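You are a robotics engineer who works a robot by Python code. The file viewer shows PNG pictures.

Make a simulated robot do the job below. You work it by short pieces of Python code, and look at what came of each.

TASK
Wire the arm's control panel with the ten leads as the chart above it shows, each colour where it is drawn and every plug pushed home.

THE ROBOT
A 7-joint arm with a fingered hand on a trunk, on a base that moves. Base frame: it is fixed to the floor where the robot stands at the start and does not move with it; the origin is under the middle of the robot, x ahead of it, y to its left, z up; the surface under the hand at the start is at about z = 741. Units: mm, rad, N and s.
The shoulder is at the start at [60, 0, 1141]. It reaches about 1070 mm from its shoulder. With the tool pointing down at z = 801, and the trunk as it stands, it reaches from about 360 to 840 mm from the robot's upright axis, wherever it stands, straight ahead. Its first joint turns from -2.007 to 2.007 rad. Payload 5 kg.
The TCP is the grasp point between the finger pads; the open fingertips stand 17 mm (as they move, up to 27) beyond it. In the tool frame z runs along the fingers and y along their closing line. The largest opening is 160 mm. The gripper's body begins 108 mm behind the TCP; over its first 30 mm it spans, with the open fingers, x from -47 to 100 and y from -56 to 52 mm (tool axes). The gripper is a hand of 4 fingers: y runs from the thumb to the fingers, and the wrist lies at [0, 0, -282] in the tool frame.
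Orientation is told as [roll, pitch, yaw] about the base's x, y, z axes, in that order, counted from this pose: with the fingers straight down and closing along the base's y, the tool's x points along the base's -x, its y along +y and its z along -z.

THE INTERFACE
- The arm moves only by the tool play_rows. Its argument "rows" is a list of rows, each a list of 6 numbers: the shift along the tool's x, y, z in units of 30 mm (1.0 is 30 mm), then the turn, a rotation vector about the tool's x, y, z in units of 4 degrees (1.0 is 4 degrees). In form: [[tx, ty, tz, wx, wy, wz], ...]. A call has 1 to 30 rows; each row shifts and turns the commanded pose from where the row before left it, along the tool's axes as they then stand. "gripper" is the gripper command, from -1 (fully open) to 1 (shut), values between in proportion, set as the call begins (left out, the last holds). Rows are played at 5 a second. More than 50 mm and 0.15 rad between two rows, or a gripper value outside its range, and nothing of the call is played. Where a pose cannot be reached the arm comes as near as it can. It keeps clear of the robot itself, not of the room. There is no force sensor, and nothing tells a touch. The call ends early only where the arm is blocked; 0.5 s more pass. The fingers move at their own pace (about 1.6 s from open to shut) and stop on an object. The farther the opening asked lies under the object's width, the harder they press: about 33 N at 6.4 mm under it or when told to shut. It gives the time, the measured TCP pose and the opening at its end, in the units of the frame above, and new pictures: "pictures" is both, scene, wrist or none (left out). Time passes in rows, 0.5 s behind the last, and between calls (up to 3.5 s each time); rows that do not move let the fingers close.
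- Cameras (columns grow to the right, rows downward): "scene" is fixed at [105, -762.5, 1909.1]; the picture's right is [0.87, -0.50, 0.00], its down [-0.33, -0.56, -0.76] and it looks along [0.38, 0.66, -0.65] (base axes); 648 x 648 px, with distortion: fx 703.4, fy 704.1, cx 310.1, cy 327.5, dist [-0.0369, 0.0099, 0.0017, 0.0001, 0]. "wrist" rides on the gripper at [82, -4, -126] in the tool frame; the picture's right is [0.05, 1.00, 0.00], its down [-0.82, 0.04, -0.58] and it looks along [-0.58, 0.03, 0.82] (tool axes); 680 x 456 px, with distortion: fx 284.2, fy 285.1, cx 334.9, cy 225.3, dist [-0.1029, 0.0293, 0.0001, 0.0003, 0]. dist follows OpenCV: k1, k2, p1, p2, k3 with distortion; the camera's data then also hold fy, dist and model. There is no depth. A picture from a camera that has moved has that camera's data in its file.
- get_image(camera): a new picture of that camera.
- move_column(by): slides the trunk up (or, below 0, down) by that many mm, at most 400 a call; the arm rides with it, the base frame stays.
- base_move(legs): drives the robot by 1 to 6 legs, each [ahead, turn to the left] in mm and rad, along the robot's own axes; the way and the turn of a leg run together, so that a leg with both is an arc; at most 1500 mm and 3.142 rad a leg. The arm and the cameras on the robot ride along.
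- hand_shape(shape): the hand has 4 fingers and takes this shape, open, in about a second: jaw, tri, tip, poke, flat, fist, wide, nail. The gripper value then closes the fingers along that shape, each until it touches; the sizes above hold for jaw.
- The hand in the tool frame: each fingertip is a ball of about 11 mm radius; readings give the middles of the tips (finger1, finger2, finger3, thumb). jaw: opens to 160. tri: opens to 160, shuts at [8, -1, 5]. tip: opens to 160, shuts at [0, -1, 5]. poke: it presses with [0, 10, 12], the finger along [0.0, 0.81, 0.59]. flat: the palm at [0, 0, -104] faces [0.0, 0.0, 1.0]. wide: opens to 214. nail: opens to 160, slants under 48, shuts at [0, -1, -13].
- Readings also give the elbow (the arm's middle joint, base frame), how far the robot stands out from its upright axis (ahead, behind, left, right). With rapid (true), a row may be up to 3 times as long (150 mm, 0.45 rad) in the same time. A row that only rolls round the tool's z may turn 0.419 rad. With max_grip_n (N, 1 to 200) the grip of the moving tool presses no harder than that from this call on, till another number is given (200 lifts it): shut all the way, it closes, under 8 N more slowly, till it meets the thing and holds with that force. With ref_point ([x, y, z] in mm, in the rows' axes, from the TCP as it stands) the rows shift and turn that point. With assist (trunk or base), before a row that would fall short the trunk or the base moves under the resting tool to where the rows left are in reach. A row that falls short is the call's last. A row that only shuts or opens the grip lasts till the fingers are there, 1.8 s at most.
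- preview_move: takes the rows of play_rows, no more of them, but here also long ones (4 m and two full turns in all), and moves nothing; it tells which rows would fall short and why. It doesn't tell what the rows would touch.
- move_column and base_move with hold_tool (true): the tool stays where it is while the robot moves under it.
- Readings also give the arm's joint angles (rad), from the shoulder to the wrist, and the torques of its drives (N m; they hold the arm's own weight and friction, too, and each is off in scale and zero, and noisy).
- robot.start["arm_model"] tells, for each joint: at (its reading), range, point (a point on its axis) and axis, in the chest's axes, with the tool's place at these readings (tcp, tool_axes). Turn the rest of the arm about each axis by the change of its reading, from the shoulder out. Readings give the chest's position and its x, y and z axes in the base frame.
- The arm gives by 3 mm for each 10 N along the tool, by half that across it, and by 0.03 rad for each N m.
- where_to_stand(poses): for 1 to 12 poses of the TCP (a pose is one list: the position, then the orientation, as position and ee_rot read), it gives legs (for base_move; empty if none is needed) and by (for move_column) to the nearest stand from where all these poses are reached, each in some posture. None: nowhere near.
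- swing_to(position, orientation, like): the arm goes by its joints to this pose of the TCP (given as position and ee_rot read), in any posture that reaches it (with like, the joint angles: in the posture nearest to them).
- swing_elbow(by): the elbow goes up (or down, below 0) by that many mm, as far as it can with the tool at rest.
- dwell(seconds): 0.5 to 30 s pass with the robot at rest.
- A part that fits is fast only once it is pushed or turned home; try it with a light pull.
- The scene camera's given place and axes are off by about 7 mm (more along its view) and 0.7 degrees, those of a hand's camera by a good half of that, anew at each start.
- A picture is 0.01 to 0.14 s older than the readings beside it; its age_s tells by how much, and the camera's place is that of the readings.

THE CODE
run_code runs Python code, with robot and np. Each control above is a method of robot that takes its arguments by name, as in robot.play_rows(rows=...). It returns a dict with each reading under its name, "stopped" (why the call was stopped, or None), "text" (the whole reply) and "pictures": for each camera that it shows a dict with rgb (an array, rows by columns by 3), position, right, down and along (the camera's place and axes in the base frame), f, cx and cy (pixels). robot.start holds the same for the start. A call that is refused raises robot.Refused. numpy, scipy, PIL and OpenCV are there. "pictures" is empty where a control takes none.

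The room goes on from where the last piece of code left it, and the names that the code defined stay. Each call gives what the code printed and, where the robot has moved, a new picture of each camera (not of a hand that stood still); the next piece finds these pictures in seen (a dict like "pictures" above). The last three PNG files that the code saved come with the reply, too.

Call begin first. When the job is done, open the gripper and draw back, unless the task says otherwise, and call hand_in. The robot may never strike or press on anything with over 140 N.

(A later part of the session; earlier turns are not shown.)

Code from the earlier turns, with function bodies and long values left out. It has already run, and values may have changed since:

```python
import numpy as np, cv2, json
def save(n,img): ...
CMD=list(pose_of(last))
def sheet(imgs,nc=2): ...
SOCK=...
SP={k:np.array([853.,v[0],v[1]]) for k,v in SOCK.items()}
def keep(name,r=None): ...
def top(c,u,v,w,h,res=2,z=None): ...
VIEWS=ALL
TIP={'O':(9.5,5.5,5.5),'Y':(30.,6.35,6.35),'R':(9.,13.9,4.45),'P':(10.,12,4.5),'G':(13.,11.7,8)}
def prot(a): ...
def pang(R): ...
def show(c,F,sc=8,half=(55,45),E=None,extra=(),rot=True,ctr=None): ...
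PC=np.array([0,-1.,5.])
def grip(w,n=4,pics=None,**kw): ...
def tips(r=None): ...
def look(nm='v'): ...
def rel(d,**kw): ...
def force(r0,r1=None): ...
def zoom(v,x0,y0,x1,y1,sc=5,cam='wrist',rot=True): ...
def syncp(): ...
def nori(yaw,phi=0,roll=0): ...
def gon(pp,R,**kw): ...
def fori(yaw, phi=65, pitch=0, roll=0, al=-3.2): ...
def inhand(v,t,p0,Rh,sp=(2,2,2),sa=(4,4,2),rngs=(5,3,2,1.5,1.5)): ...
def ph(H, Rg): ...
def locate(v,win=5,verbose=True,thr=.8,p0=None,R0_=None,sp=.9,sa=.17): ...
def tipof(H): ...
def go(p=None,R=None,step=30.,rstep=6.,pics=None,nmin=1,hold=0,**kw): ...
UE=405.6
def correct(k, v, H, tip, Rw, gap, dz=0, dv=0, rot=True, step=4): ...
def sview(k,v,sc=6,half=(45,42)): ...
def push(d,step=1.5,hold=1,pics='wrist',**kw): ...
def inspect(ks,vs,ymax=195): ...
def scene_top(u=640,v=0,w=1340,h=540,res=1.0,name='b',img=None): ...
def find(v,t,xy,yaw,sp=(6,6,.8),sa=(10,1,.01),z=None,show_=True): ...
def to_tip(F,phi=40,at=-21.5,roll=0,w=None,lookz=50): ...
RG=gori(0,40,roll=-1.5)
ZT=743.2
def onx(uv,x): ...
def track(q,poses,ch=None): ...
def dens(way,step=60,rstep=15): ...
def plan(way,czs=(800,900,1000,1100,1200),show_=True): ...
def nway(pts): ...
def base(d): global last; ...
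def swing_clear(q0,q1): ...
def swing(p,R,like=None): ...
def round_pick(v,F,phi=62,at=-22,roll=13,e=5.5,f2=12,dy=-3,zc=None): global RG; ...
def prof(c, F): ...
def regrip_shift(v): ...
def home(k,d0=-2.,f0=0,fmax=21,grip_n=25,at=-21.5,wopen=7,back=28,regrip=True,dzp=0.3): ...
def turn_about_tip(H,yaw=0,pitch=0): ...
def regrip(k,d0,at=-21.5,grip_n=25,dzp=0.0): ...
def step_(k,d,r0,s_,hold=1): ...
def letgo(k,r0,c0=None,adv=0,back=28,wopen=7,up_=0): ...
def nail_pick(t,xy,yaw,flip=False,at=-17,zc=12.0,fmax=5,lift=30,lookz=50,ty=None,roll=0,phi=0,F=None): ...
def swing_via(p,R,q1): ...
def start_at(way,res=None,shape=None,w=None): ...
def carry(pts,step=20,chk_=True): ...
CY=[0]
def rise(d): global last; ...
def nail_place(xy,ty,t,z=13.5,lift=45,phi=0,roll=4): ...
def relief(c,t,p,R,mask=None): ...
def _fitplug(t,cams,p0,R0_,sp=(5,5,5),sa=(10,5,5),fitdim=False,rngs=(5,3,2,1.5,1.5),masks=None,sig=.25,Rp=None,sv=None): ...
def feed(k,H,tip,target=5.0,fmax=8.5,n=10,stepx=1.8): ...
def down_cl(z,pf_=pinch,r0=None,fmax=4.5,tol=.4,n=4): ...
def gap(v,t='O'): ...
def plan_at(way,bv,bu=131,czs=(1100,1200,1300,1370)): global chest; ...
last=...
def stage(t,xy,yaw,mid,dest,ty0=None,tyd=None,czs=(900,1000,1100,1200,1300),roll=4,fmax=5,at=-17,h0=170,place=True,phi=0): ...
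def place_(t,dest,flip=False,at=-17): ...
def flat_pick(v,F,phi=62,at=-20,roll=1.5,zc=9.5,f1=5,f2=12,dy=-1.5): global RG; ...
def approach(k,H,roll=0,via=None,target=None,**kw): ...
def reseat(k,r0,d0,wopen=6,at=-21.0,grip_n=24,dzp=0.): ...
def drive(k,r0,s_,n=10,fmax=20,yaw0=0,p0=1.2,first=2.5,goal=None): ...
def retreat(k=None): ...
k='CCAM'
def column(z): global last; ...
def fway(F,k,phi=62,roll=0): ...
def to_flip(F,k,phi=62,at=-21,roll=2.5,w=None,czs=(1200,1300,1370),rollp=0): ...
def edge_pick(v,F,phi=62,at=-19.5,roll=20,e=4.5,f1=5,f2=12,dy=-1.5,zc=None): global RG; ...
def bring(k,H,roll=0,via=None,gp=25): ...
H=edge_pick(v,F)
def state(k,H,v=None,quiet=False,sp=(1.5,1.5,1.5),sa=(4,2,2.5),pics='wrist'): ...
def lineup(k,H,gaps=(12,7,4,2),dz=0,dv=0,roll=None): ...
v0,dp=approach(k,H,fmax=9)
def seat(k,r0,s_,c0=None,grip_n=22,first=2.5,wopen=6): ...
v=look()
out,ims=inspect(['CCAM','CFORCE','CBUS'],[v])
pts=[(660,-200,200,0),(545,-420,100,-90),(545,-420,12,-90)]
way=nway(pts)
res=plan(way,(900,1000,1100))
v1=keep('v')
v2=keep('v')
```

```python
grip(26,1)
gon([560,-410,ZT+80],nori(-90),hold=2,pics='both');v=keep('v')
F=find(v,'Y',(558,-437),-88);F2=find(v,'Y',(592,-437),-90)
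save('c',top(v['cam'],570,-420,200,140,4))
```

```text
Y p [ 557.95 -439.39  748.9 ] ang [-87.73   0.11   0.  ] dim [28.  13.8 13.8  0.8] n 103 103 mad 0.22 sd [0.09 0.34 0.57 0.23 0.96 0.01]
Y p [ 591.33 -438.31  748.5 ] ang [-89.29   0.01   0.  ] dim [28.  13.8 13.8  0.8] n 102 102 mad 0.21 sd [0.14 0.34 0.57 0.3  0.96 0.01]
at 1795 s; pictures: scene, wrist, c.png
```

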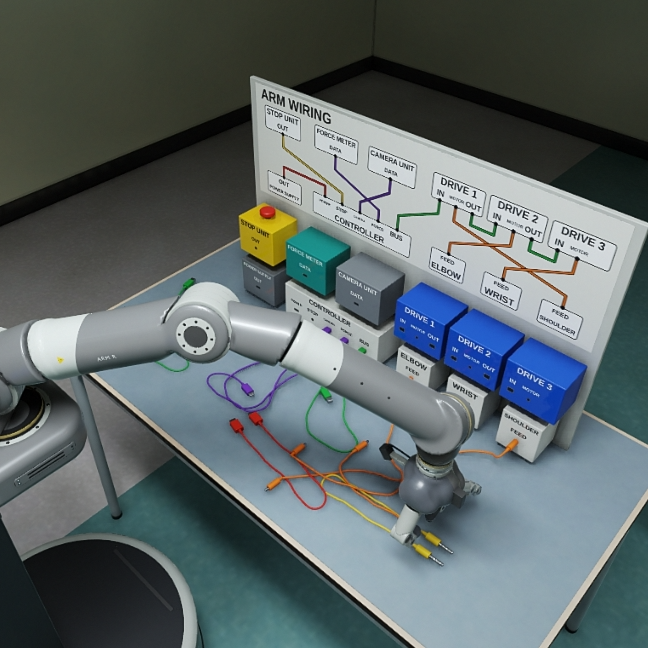

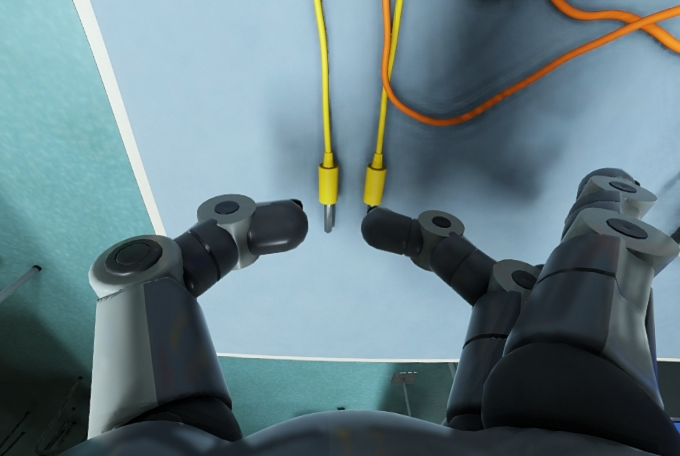

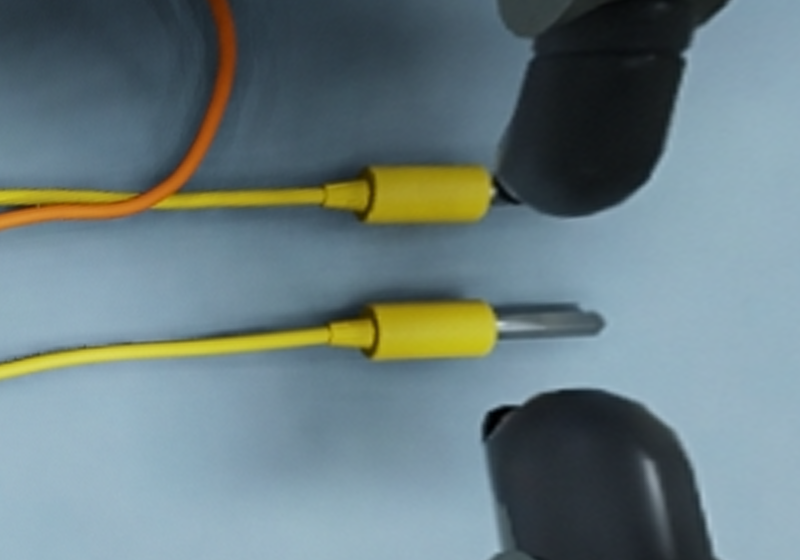

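```python
grip(64,4);ft=np.array(last['fingertips']);print(ft)
R=nori(-90,0,0);f2=ft[1]
def gof(P,R,f,**kw): return go(np.array(P,float)-R@f,R,**kw)
gof([573.5,-426,ZT+40],R,f2,step=12,hold=1);r0=last
d=np.array([573.8,-426,ZT+14])-tips()[1];push(d,step=3,pics='wrist');a=VIEWS[-1];print(tips()[1]-[0,0,ZT],tips()[3,2]-ZT,force(r0))
push([-32,0,0],step=4,pics='wrist');b=VIEWS[-1];rel([0,0,45],step=10);syncp();grip(26,3)
gon([535,-415,ZT+60],nori(-90),hold=2,pics='both');v=keep('v')
F=find(v,'Y',(526,-439),-90,sp=(10,6,.8),sa=(15,1,.01))
save('a',np.hstack([zoom(w,230,130,450,280,3) for w in (a,b)]));save('c',top(v['cam'],560,-420,200,140,4))
```

```text
[[ 29.6 124.5 -15. ]
 [  0.1  41.3   0.2]
 [-29.8 125.1 -15.1]
 [ -0.6 -43.4  -2.7]]
[ 575.58 -424.95   13.67] 16.222733409878515 [-0.31  0.99  1.22]
Y p [ 528.15 -437.03  749.37] ang [-100.81    0.27   -0.  ] dim [28.  13.8 13.8  0.8] n 112 112 mad 0.21 sd [0.08 0.3  0.48 0.22 0.93 0.01]
at 1808 s; pictures: scene, wrist, a.png, c.png
```

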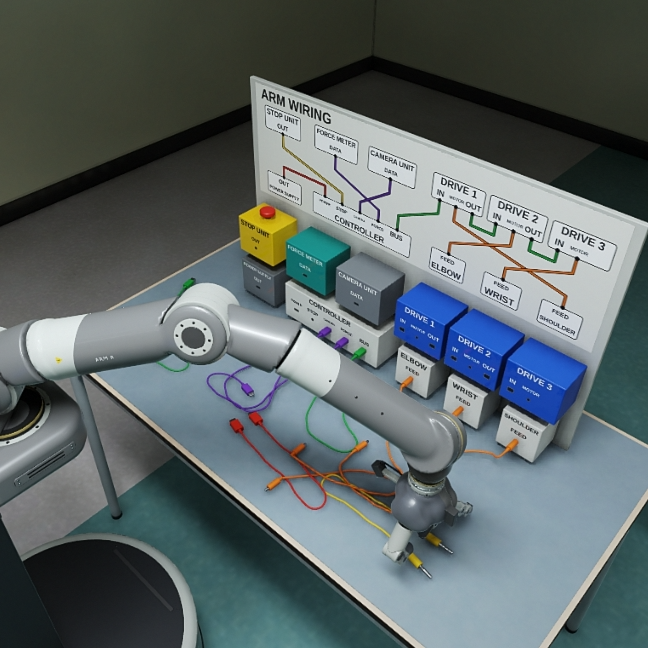

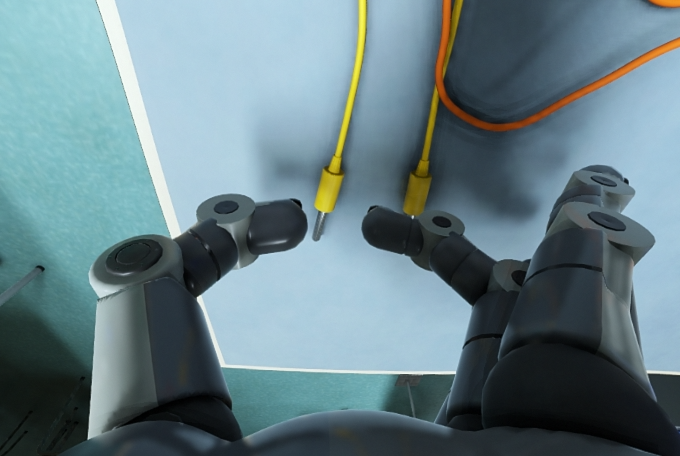

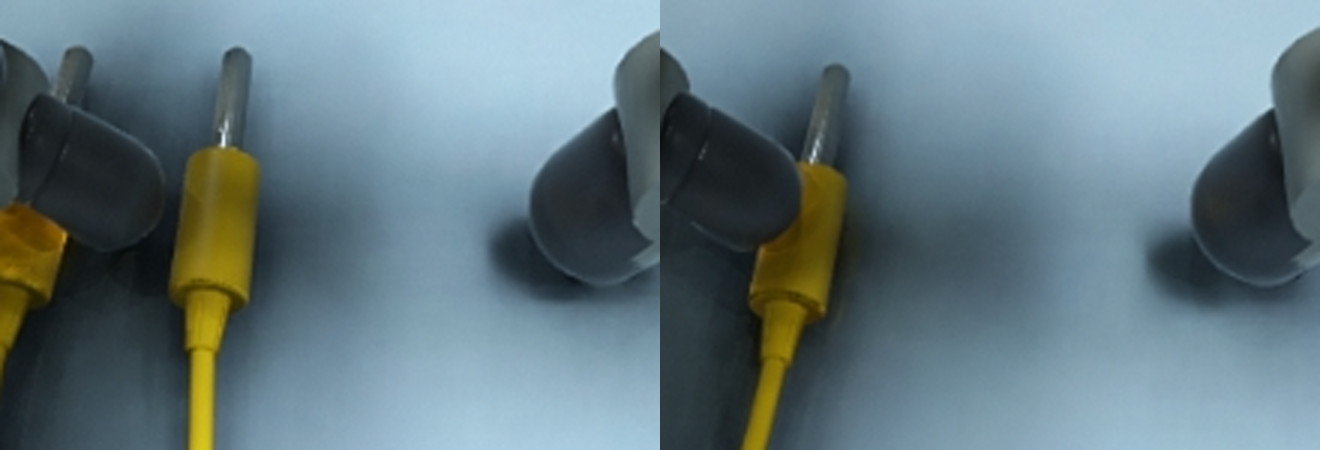

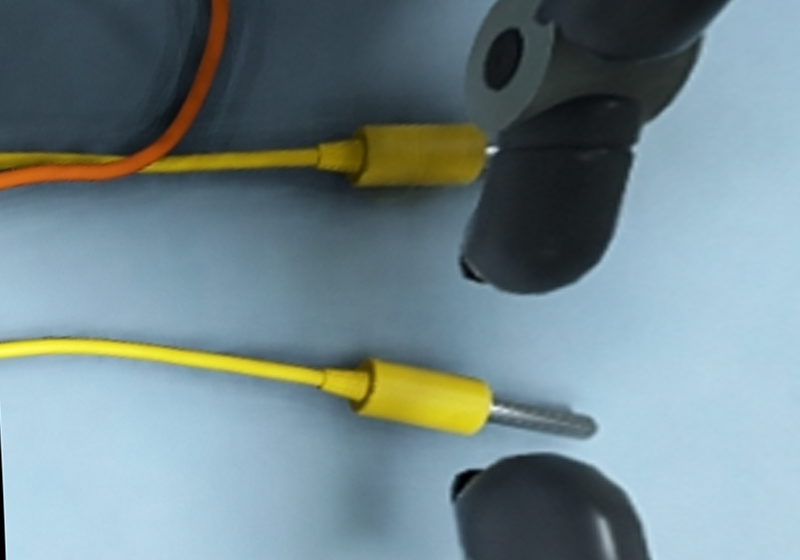

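```python
F=nail_pick('Y',F['p'],-100.8,roll=4,fmax=7,at=-16,zc=11.5);CY[0]=pang(F['R'])[0]
carry([None,(500,-440,150,-100),(495,-420,300,-100)],step=16)
v=look();a=scene_top(600,-300,500,340,1.3,None)
rise(250);go(hold=3)
v=look();b=scene_top(600,-300,500,340,1.3,None);save('b',np.hstack([a,b]))
```

```text
Y p [ 529.76 -437.79  748.92] ang [-100.61    0.18    0.  ] dim [28.  13.8 13.8  0.8] n 121 119 mad 0.14 sd [0.08 0.26 0.43 0.18 0.91 0.01]
down 10.7 [-1.17  1.85  3.92] tips [17.83 11.81 21.17 10.12]
shut 7.4
up 7.3
margin 0.81 q6 1.23
carried [0.869, 0.89, -0.401, 0.838, -0.229, 1.758, -1.538] 7.3
chest z 1350.7 pinch h 549 5.9 None
at 1827 s; pictures: scene, wrist, a.png, b.png
```

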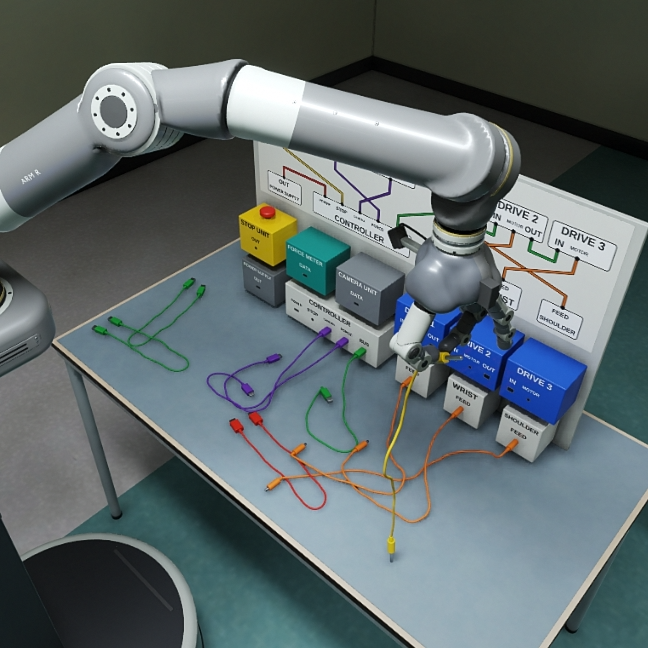

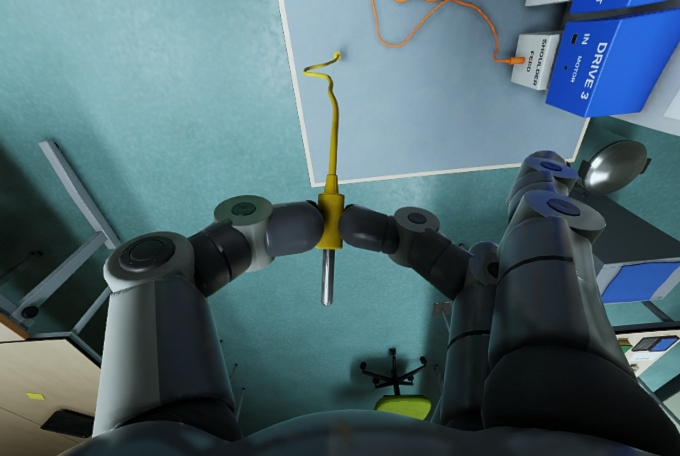

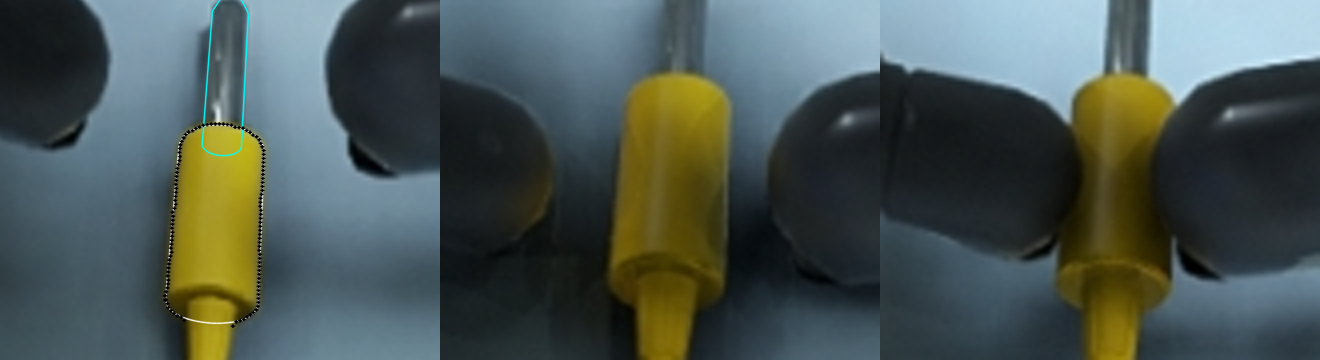

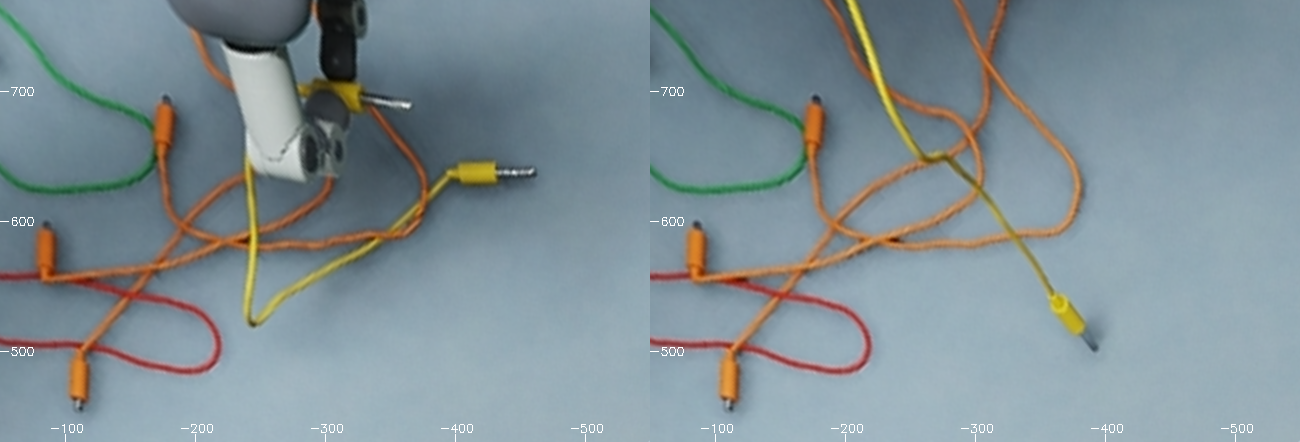

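```python
carry([None,(495,-400,615,-100),(560,-50,615,-100),(530,200,615,-100),(490,345,615,-100)],step=16);go(hold=10)
rise(-65)
carry([None,(485,300,500,-100)],step=10);rise(-200)
carry([None,(470,190,290,-100)],step=16);rise(-150)
carry([None,(435,60,110,-101),(421,-45,34,-101)],step=16)
v=look();scene_top(640,230,760,540,1.2,'c');
```

```text
margin 0.23 q6 1.40
carried [-0.258, -0.089, 0.145, 2.046, -0.387, 1.408, 0.157] 4.4
chest z 1289.2 pinch h 552 4.4 None
margin 0.22 q6 1.22
carried [-0.253, -0.077, 0.044, 2.187, -0.335, 1.216, 0.134] 4.4
chest z 1088.3 pinch h 301 4.4 None
margin 0.16 q6 1.19
carried [-0.143, -0.147, -0.14, 2.279, -0.346, 1.183, -0.138] 4.4
chest z 939.1 pinch h 138 4.5 None
margin 0.16 q6 0.83
carried [0.201, 0.148, -0.518, 2.304, -0.099, 0.833, -0.841] 4.5
at 1860 s; pictures: scene, wrist, c.png
```

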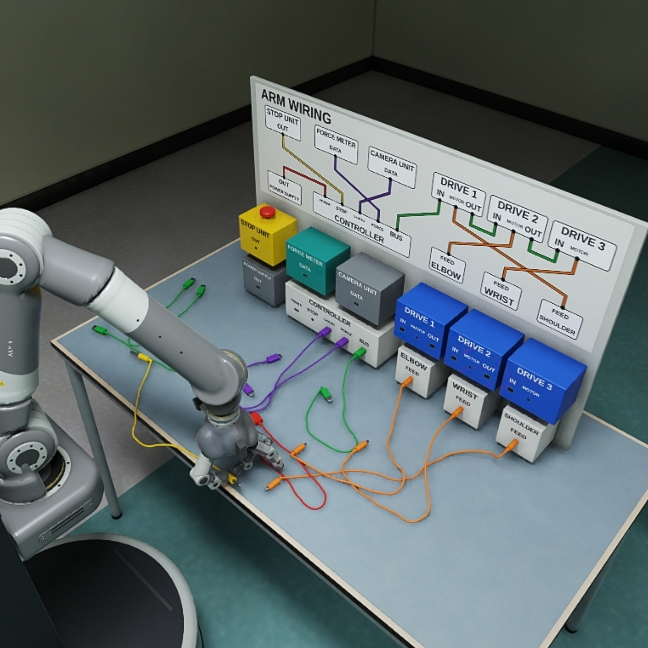

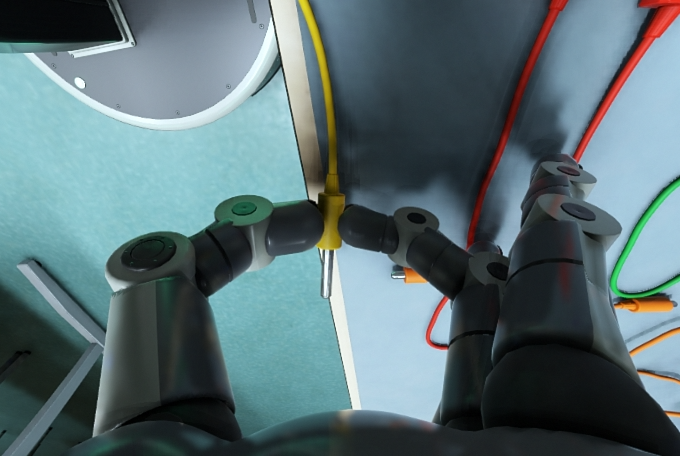

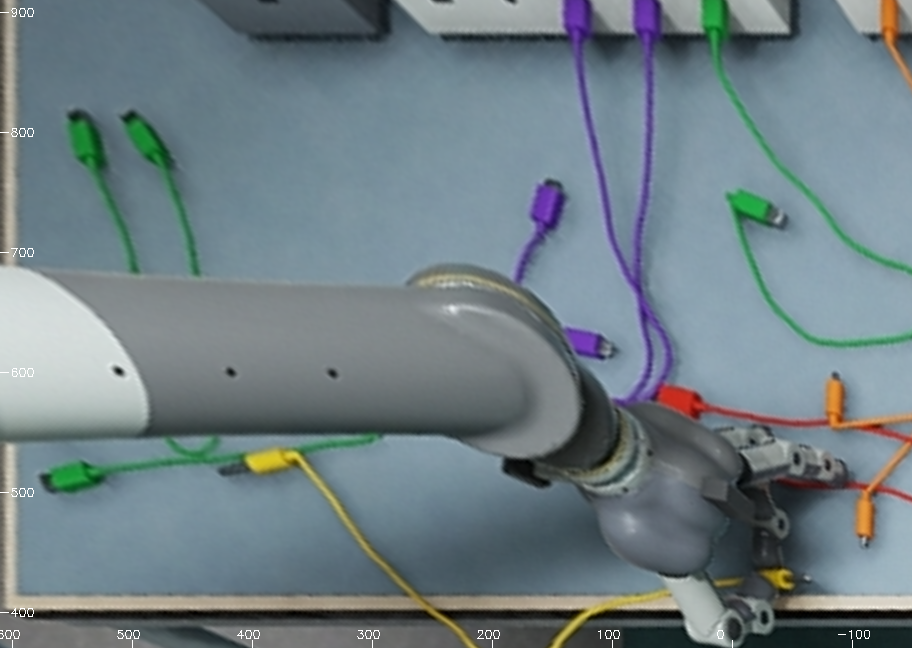

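```python
carry([None,(470,-100,90,-100),(460,-200,70,-100),(425,-235,30,-101)],step=12)
v=look();scene_top(600,50,760,460,1.2,'c');
```

```text
margin 0.26 q6 0.83
carried [0.564, 0.487, -0.501, 1.861, 0.03, 1.021, -1.307] 4.5
at 1866 s; pictures: scene, wrist, c.png
```

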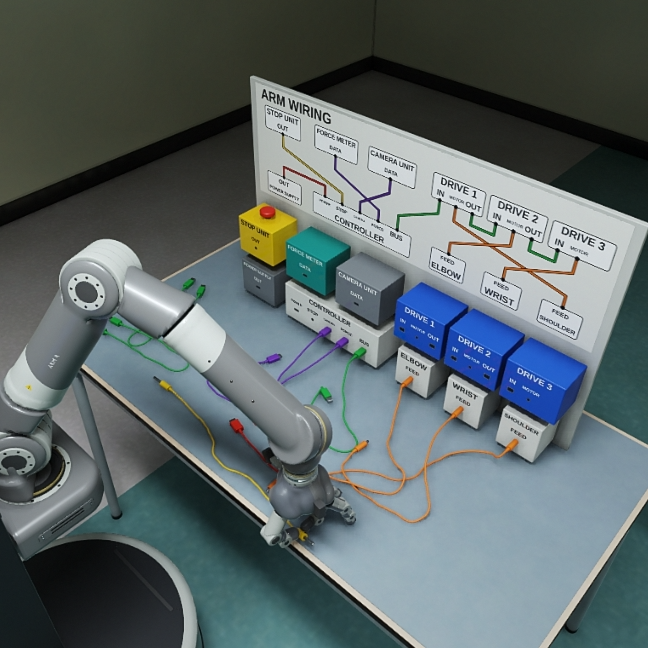

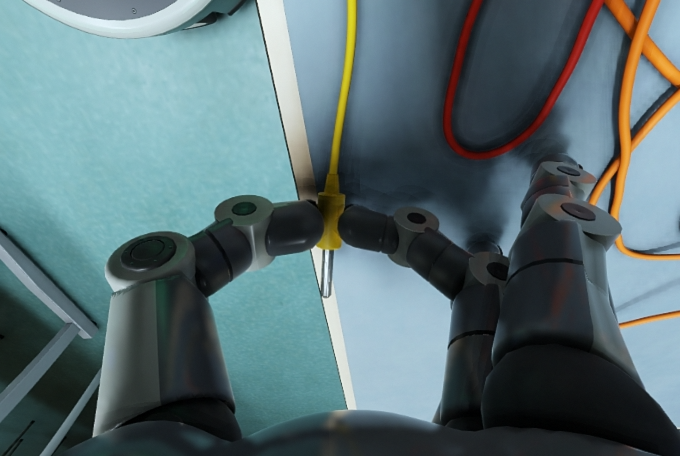

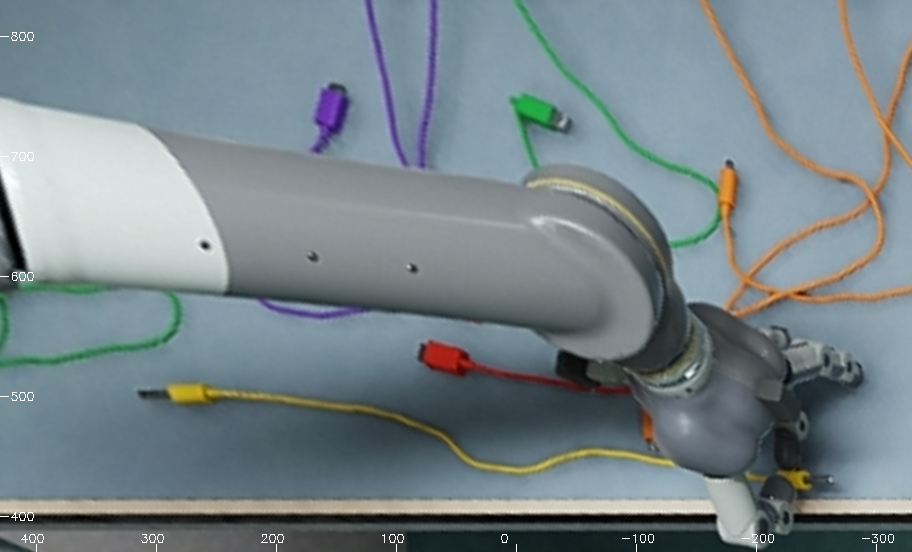

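```python
k='CSTOP'
F=place_('Y',(420,-238,-97),at=-16)
y=pang(F['R'])[0];e0=(F['p']-19*F['R'][:,0])[0]-UE
if 6<e0<20 and -110<y<-86:
    v,F=to_flip(F,k,roll=8,rollp=0,w=36)
    H=edge_pick(v,F,at=-19,roll=16,e=6)
```

```text
Y p [ 421.15 -258.16  748.6 ] ang [-99.45   0.41  -0.  ] dim [28.  13.8 13.8  0.8] n 115 115 mad 0.22 sd [0.08 0.3  0.47 0.22 0.93 0.01]
e0 18.8
plan cz 1370 margin 0.56 q6min 1.13 [ 0.5   1.32 -0.    1.89  1.62 -1.3   1.98] [ 0.06  1.62 -0.    1.41  0.31 -1.13  1.85]
plan cz 1300 margin 0.40 q6min 1.15 [ 0.5   1.14 -0.    2.03  1.64 -1.29  1.93] [ 0.06  1.44 -0.    1.6   0.31 -1.15  1.85]
swing [0.435, 1.325, -0.058, 1.894, 1.632, -1.23, 1.986] [-0.96 -1.01 -1.2 ] [-0.14 -0.16 -0.02]
Y p [ 420.47 -256.12  748.95] ang [-99.62   0.02   0.  ] dim [28.  13.8 13.8  0.8] n 112 112 mad 0.11 sd [0.08 0.28 0.5  0.2  0.94 0.01]
edge 406.4 e0 17.2 shift 11.4
down 6.3/6.6 [-0.02 -0.02  1.39] [  9.26  -3.87 -41.7   15.57] off [ 1.9  -0.52]
shut 9.5 7.0 [-0.78  0.19  1.31] gap 12.9
up 10.4 gap 12.3
in hand: front [14.39 -1.75 -2.49] ang [-4.24 -0.52 -0.  ] n 69 69 mad 0.11 sd [0.36 0.11 0.43 0.38 1.46 0.1 ]
[(-0.0, 69), (-0.0, 69)]
at 1905 s; pictures: scene, wrist, b.png, a.png
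```

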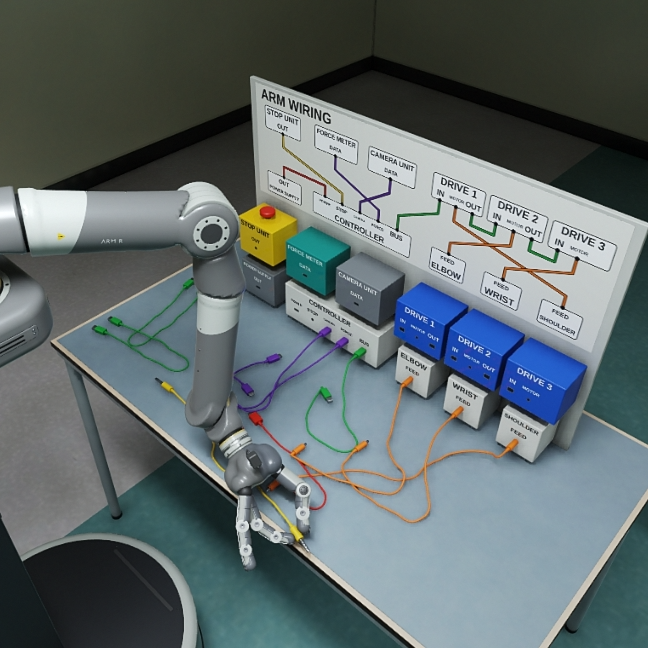

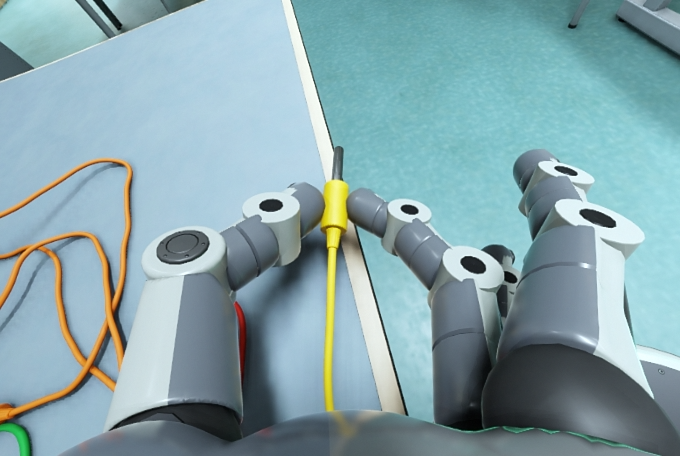

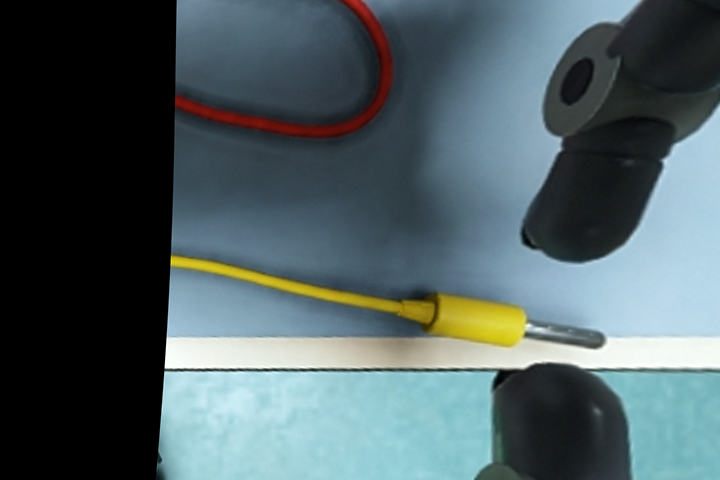

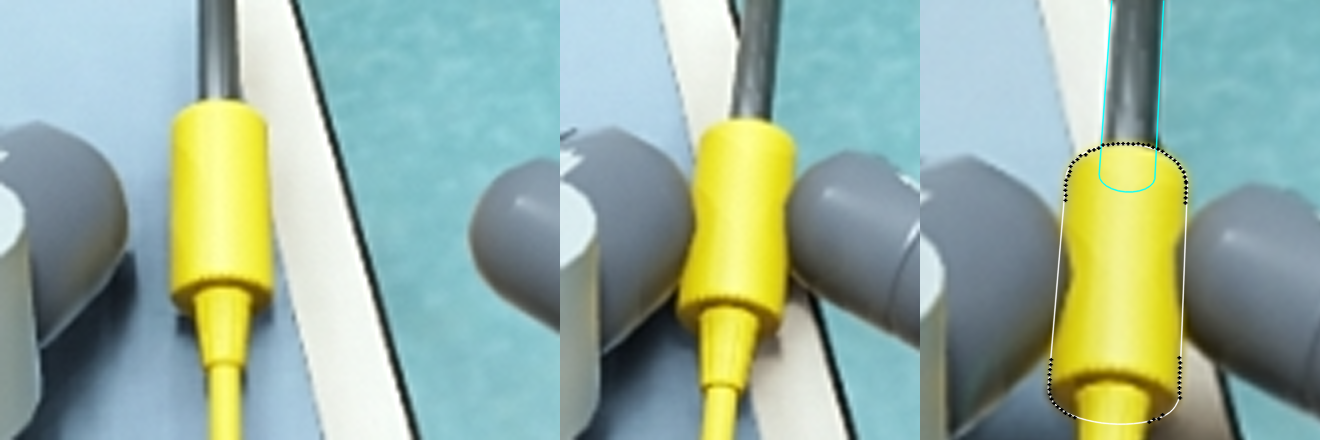

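```python
RG=fori(0,62);H['R']=RG.T@prot(np.r_[pang(RG@H['R'])[:2],0]);ph(H,RG)
bring(k,H,roll=-3)
v0,H1,tip,Rw=lineup(k,H)
print('f1clear %.1f'%(SP[k][0]-tips()[0,0]-11),'hand',pang(CMD[1]@RG.T),'gap %.1f'%gap(v0,'Y'))
dp,f0=feed(k,H1,tip,target=9,fmax=6,n=9)
```

```text
in hand: front [14.39 -2.37 -1.91] ang [-4.22  0.67 -0.  ] n 69 69 mad 0.11 sd [0.36 0.11 0.43 0.38 1.46 0.1 ]
q [-0.157, 1.616, -0.225, 1.634, 0.436, -1.367, 2.128] chest 1375.9 gaps [11.6 11.2 10.8]
tip [-24.52   1.55   1.17] ang [ 2.41  0.16 -3.1 ] | hand [14.91 -1.51 -2.69] [-1.86  0.8   0.04] inl 75 4 marks 12
tip [-4.84 -0.33  0.1 ] ang [ 0.25  0.67 -1.44] | hand [14.85 -1.08 -2.56] [-0.45  2.55  1.26] inl 66 4 marks 11
tip [-1.95 -0.21 -0.28] ang [ 0.14  0.44 -1.34] | hand [14.83 -1.21 -2.57] [-0.44  2.39  1.29] inl 69 4 marks 11
f1clear 25.1 hand [ 0.52 -2.1  -2.93] gap 9.9
F, Fv, depth, v, z, yaw, pitch, open, f1clear
[[ 1.5  0.1 -0.   0.1  0.4  0.2  0.5  8.3 24.6]
 [ 1.1  0.3  1.6 -0.3  0.2  0.2  0.6  8.3 21.6]
 [ 0.1  0.5  3.7 -0.2  0.2  0.3  0.9  8.3 20. ]
 [-0.2  0.4  5.4 -0.2  0.3  0.3  0.8  8.3 17.9]
 [-0.7  0.5  7.3 -0.1 -0.   0.5  0.3  8.3 14.9]
 [ 0.8  0.3 10.3  0.   0.2  0.6 -0.2  8.3 14. ]]
at 1926 s; pictures: scene, wrist, a.png, b.png
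```

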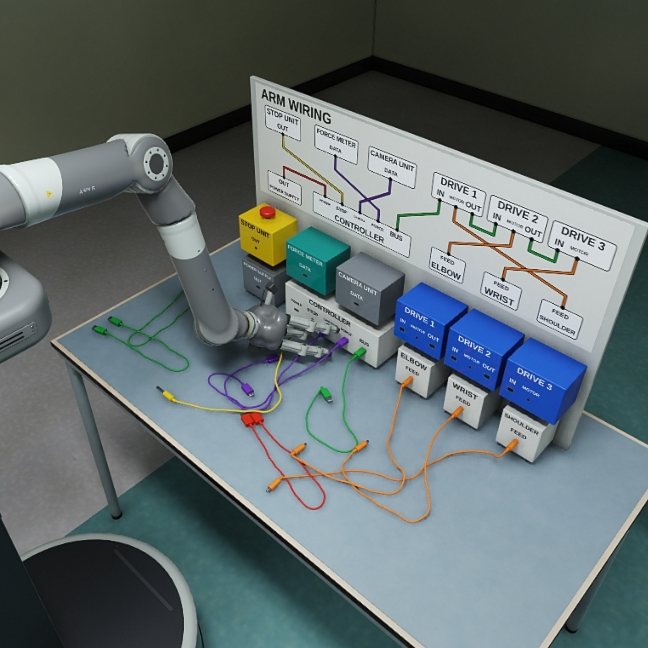

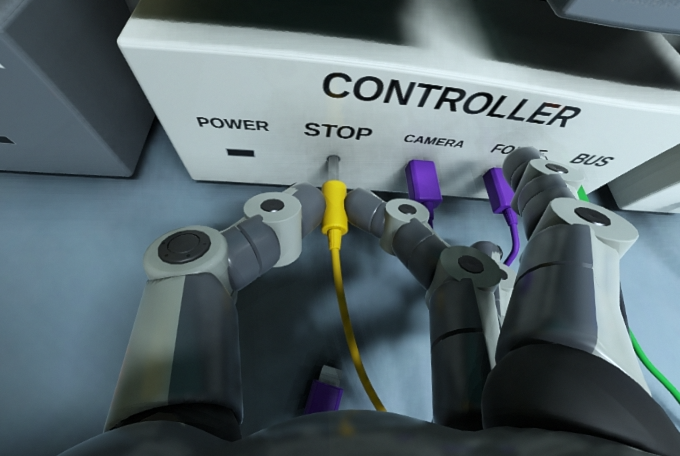

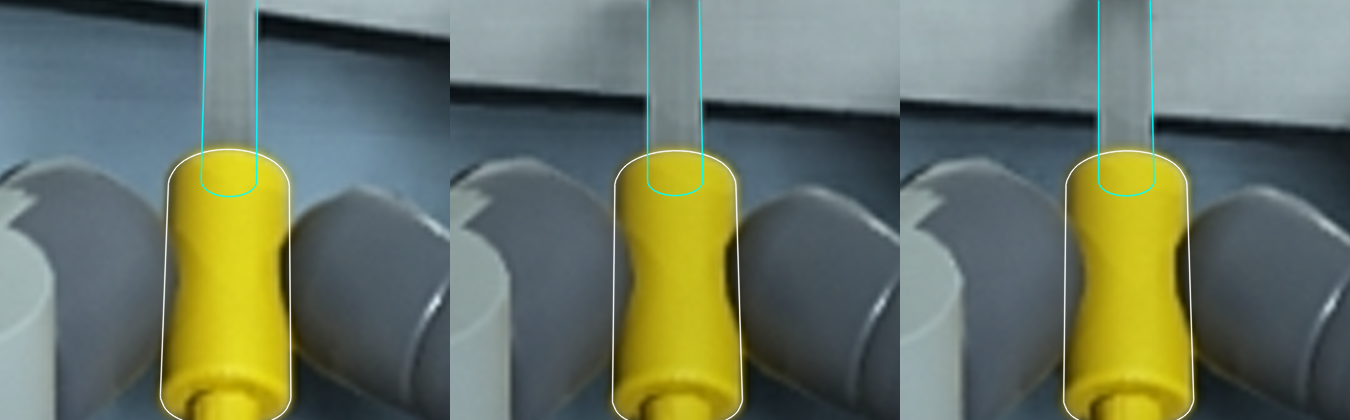

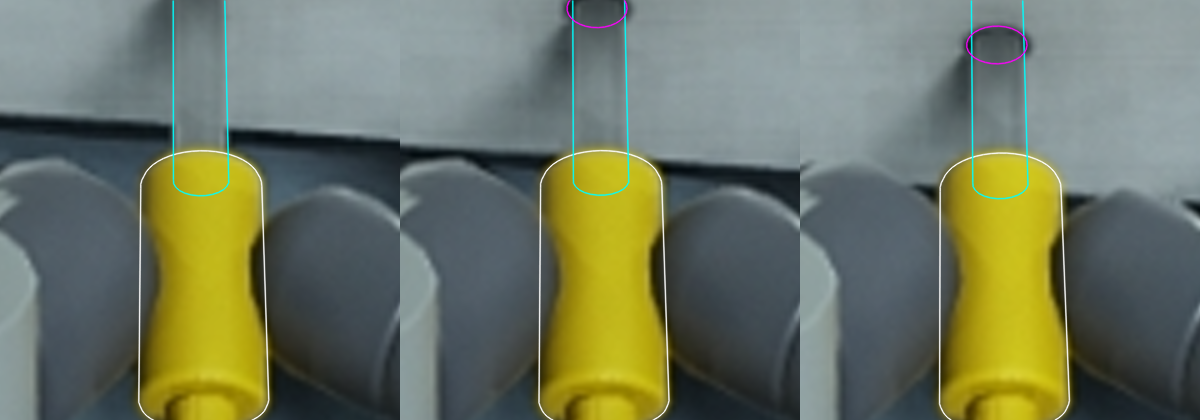

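```python
H1=VIEWS[-1]['H']
dp,f0=feed(k,H1,np.array([-2.1,0,0]),target=18,fmax=6,n=5)
r1,c0=reseat(k,v0['r'],dp-30,at=-22)
```

```text
F, Fv, depth, v, z, yaw, pitch, open, f1clear
[[-1.7  0.2 11.   0.   0.1  0.6 -0.1  7.3 12.5]
 [-3.3 -0.  11.8  0.1 -0.   0.7 -0.   7.8 11.1]
 [-4.2  0.1 13.6  0.1  0.1  0.7 -0.1  7.6  8.9]
 [-4.4  0.2 15.2  0.  -0.1  0.2 -0.   7.6  8. ]
 [-3.8 -0.1 16.9  0.1 -0.3  0.5 -0.2  7.6  5. ]]
CSTOP seat [-13.26  -0.44  -0.16] ang [1.12 1.87 0.12] inl 112 marks 9 | pinch [-26.62   1.71   3.63]
F(3) seat yaw pitch pinch inl
[[ -4.    1.9  -0.6 -12.9   2.2   0.4 -33.6  60. ]
 [ -9.2   1.6   2.2 -12.4   1.8   0.  -33.   61. ]
 [-10.9   1.    4.3 -12.1   1.   -0.4 -32.2  66. ]
 [-12.    0.    3.4 -11.5   0.7  -0.3 -31.2  67. ]
 [-11.6  -0.6   6.2  -5.8   0.4  -0.4 -25.7  68. ]
 [-10.4  -0.9   4.3  -4.6   0.4  -0.  -24.5  67. ]
 [-12.9  -1.1   6.2  -3.2   0.3  -0.1 -22.9  67. ]
 [-14.1  -1.1   7.1  -0.5   0.1  -0.3 -20.   56. ]
 [-19.5  -1.7   8.8  -0.4  -0.   -0.6 -19.5  69. ]
 [-24.6   0.7  10.   -0.5   0.   -0.4 -18.9  68. ]]
f1clear -2.2 gap 10.0
eased [-1.84  1.91  1.19]
CSTOP seat [ 0.41 -0.32 -0.26] ang [ 1.01  2.78 -0.71] inl 133 marks 9 | pinch [-24.28   0.82  -1.1 ]
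at 1954 s; pictures: scene, wrist, b.png, c.png
```

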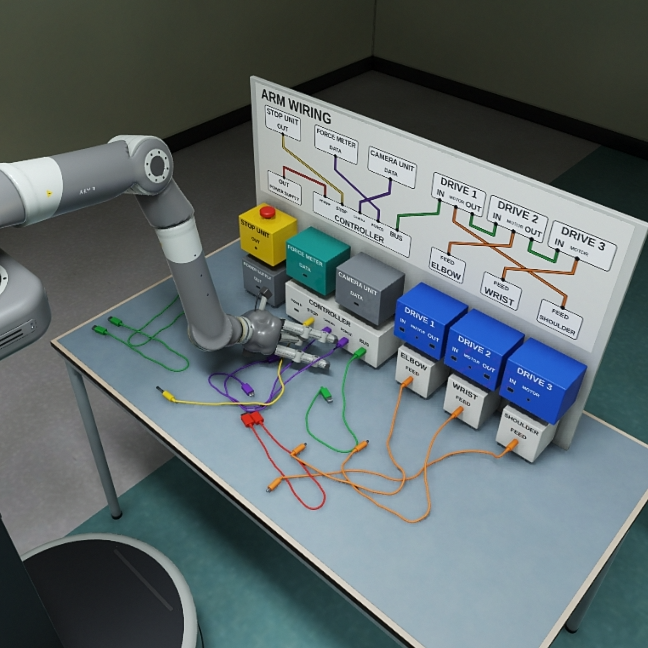

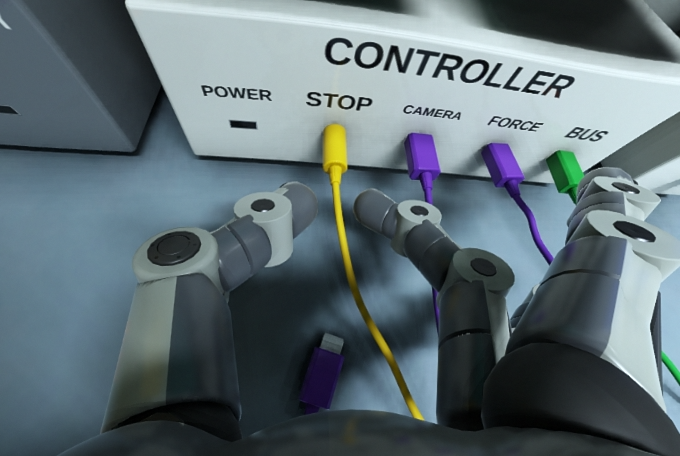

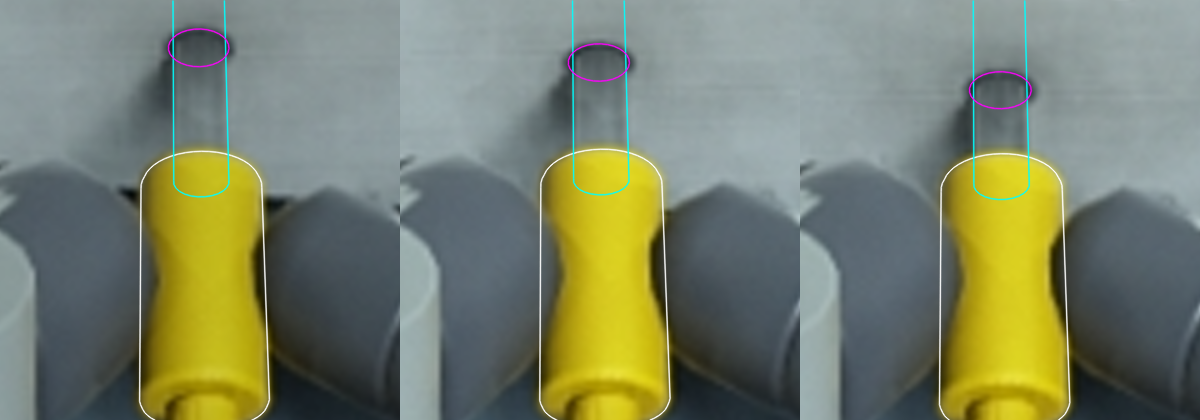

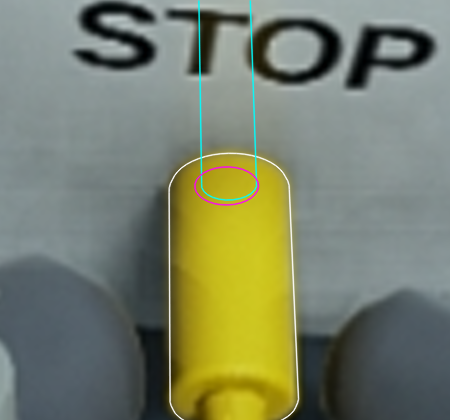

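```python
retreat()
pts=[(640,60,150,0),(560,30,100,80)];way=nway(pts);res=plan(way,(900,1000,1100))
start_at(way[:1]+way[:1],res,'nail',110)
go(hold=2,pics='both');v1=keep('v')
save('a',top(v1['cam'],620,60,380,220,3.2));scene_top(600,100,900,480,1.2,'c');
```

```text
plan cz 900 margin 0.06 q6min 1.22 [ 0.25  0.26 -0.    1.67 -2.73 -1.43  1.72] [ 0.37  0.14  0.    1.96 -2.81 -1.22  0.14]
plan cz 1000 margin -0.04 q6min 0.92 [ 0.25  0.36 -0.    1.8  -2.83 -1.15  1.62] [ 0.37  0.28  0.    2.07 -2.9  -0.92  0.05]
via 1 [ 70.17 107.42]
swing [0.199, 0.271, -0.065, 1.656, -2.709, -1.44, 1.709] [ 0.92 -0.25  0.3 ] [ 0.11 -0.06 -0.04]
at 1976 s; pictures: scene, wrist, a.png, c.png
```

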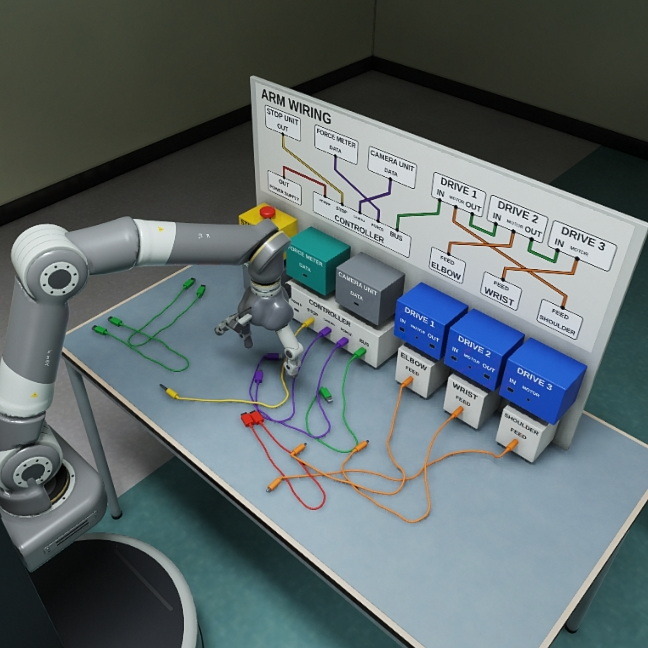

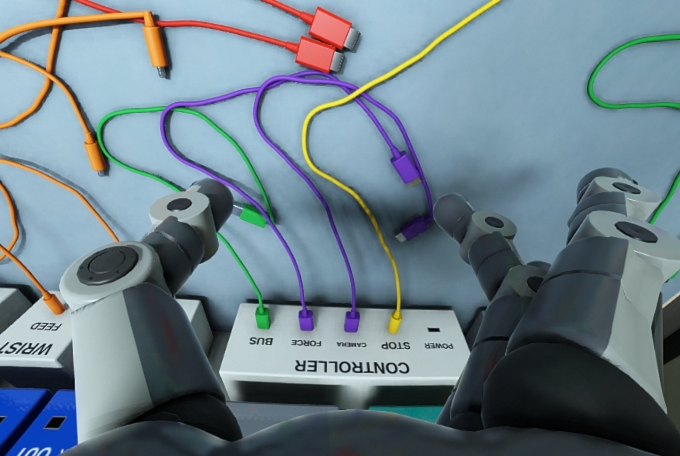

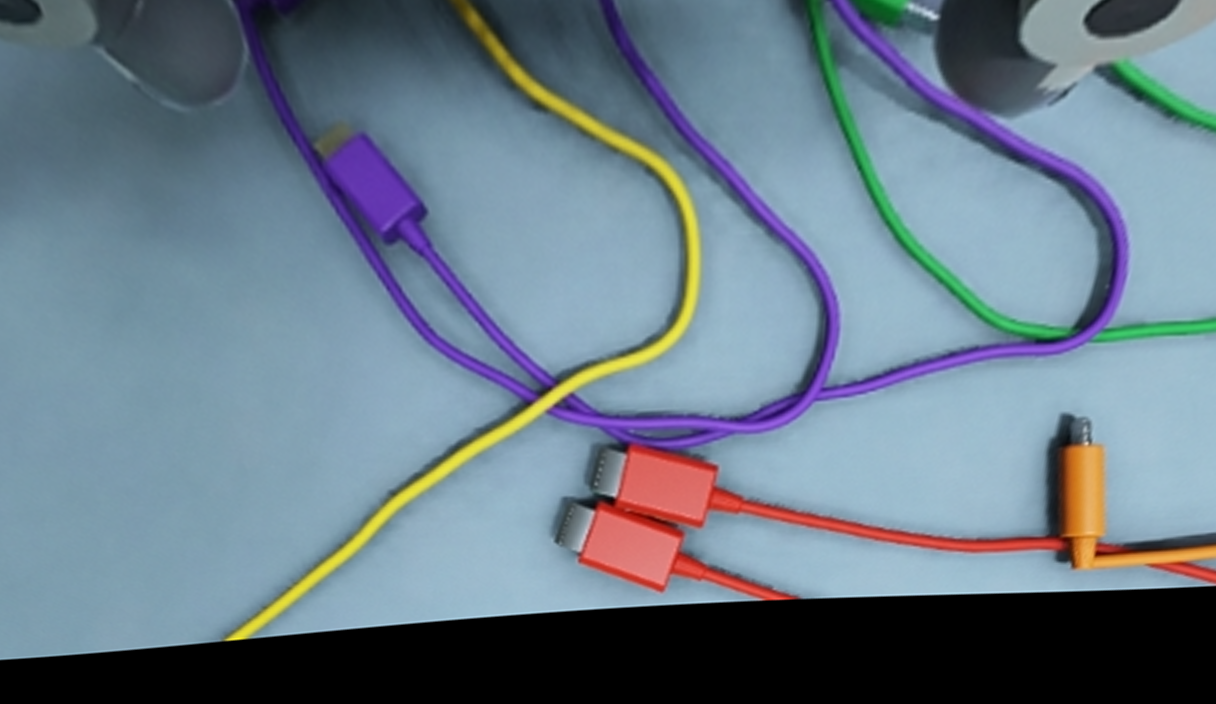

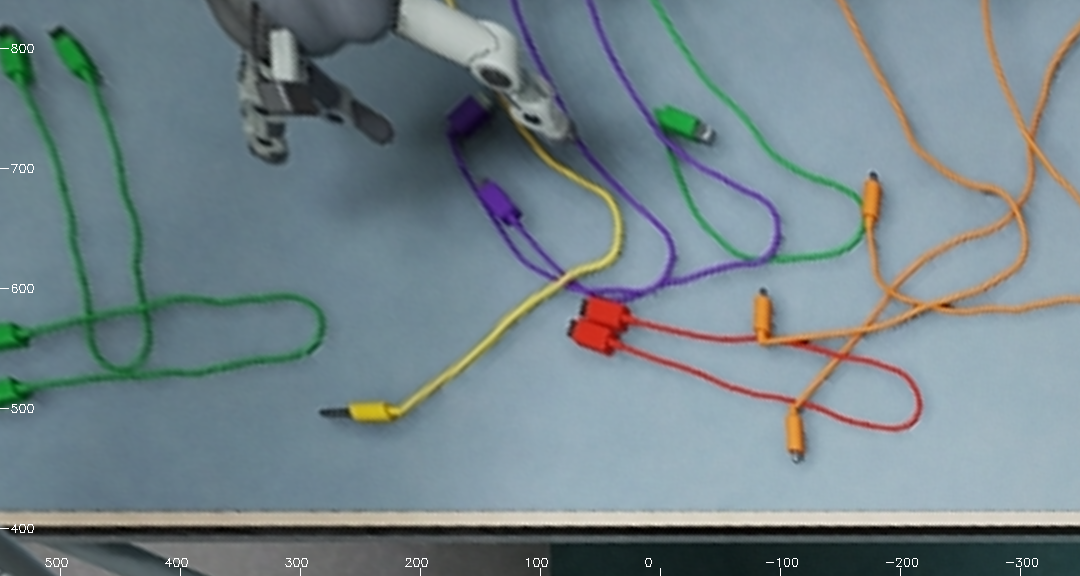

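```python
def retreat(left=60):
    rel([-30,15,2],step=10);rel([-25,left-15,12],step=12);c=CMD[0];go(np.array([740,c[1],max(900,c[2]+10)]),fori(0,48),step=20)
grip(64,3);ft=np.array(last['fingertips']);f2=ft[1];R=nori(0,0,-3)
gof([585,60,ZT+75],R,f2,step=15,hold=2,pics='both');v=keep('v')
F=find(v,'R',(566,66),73,sp=(3,3,.8),sa=(5,1,.01));F2=find(v,'R',(583,56),78,sp=(3,3,.8),sa=(5,1,.01))
im=show(v['cam'],F,4,half=(70,50))
c=F['p']-14*F['R'][:,0]+[-1,0,0]
d=np.r_[c[:2],ZT+32]-tips()[1];push(d,step=8,pics=None);d=np.r_[c[:2],ZT+27]-tips()[1];push(d,step=3,pics=None);r0=last
print(down_cl(19.5,pf_=lambda:tips()[1],r0=r0,fmax=2.5,n=3))
b=push([-60,6,0],step=4);print(force(r0),tips()[1]-[0,0,ZT])
push([0,0,50],step=10,pics='both');syncp();v=VIEWS[-1]
save('a',np.hstack([im,zoom(b,300,140,440,240,4)]));save('b',top(v['cam'],540,50,240,160,3.5))
```

```text
R p [564.02  66.53 748.01] ang [70.04  0.4  -0.  ] dim [27.9 19.8 11.2  2.3] n 98 97 mad 0.15 sd [0.15 0.12 0.56 0.25 0.83 0.01]
R p [581.09  56.29 748.2 ] ang [76.3   0.49  0.  ] dim [27.9 19.8 11.2  2.3] n 90 90 mad 0.05 sd [0.27 0.08 0.59 0.34 0.75 0.01]
(np.float64(22.807644012930268), array([-1.1,  0.2,  5.7]))
[-5.07  2.78 12.14] [498.49  61.49  18.28]
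at 1989 s; pictures: scene, wrist, a.png, b.png
```

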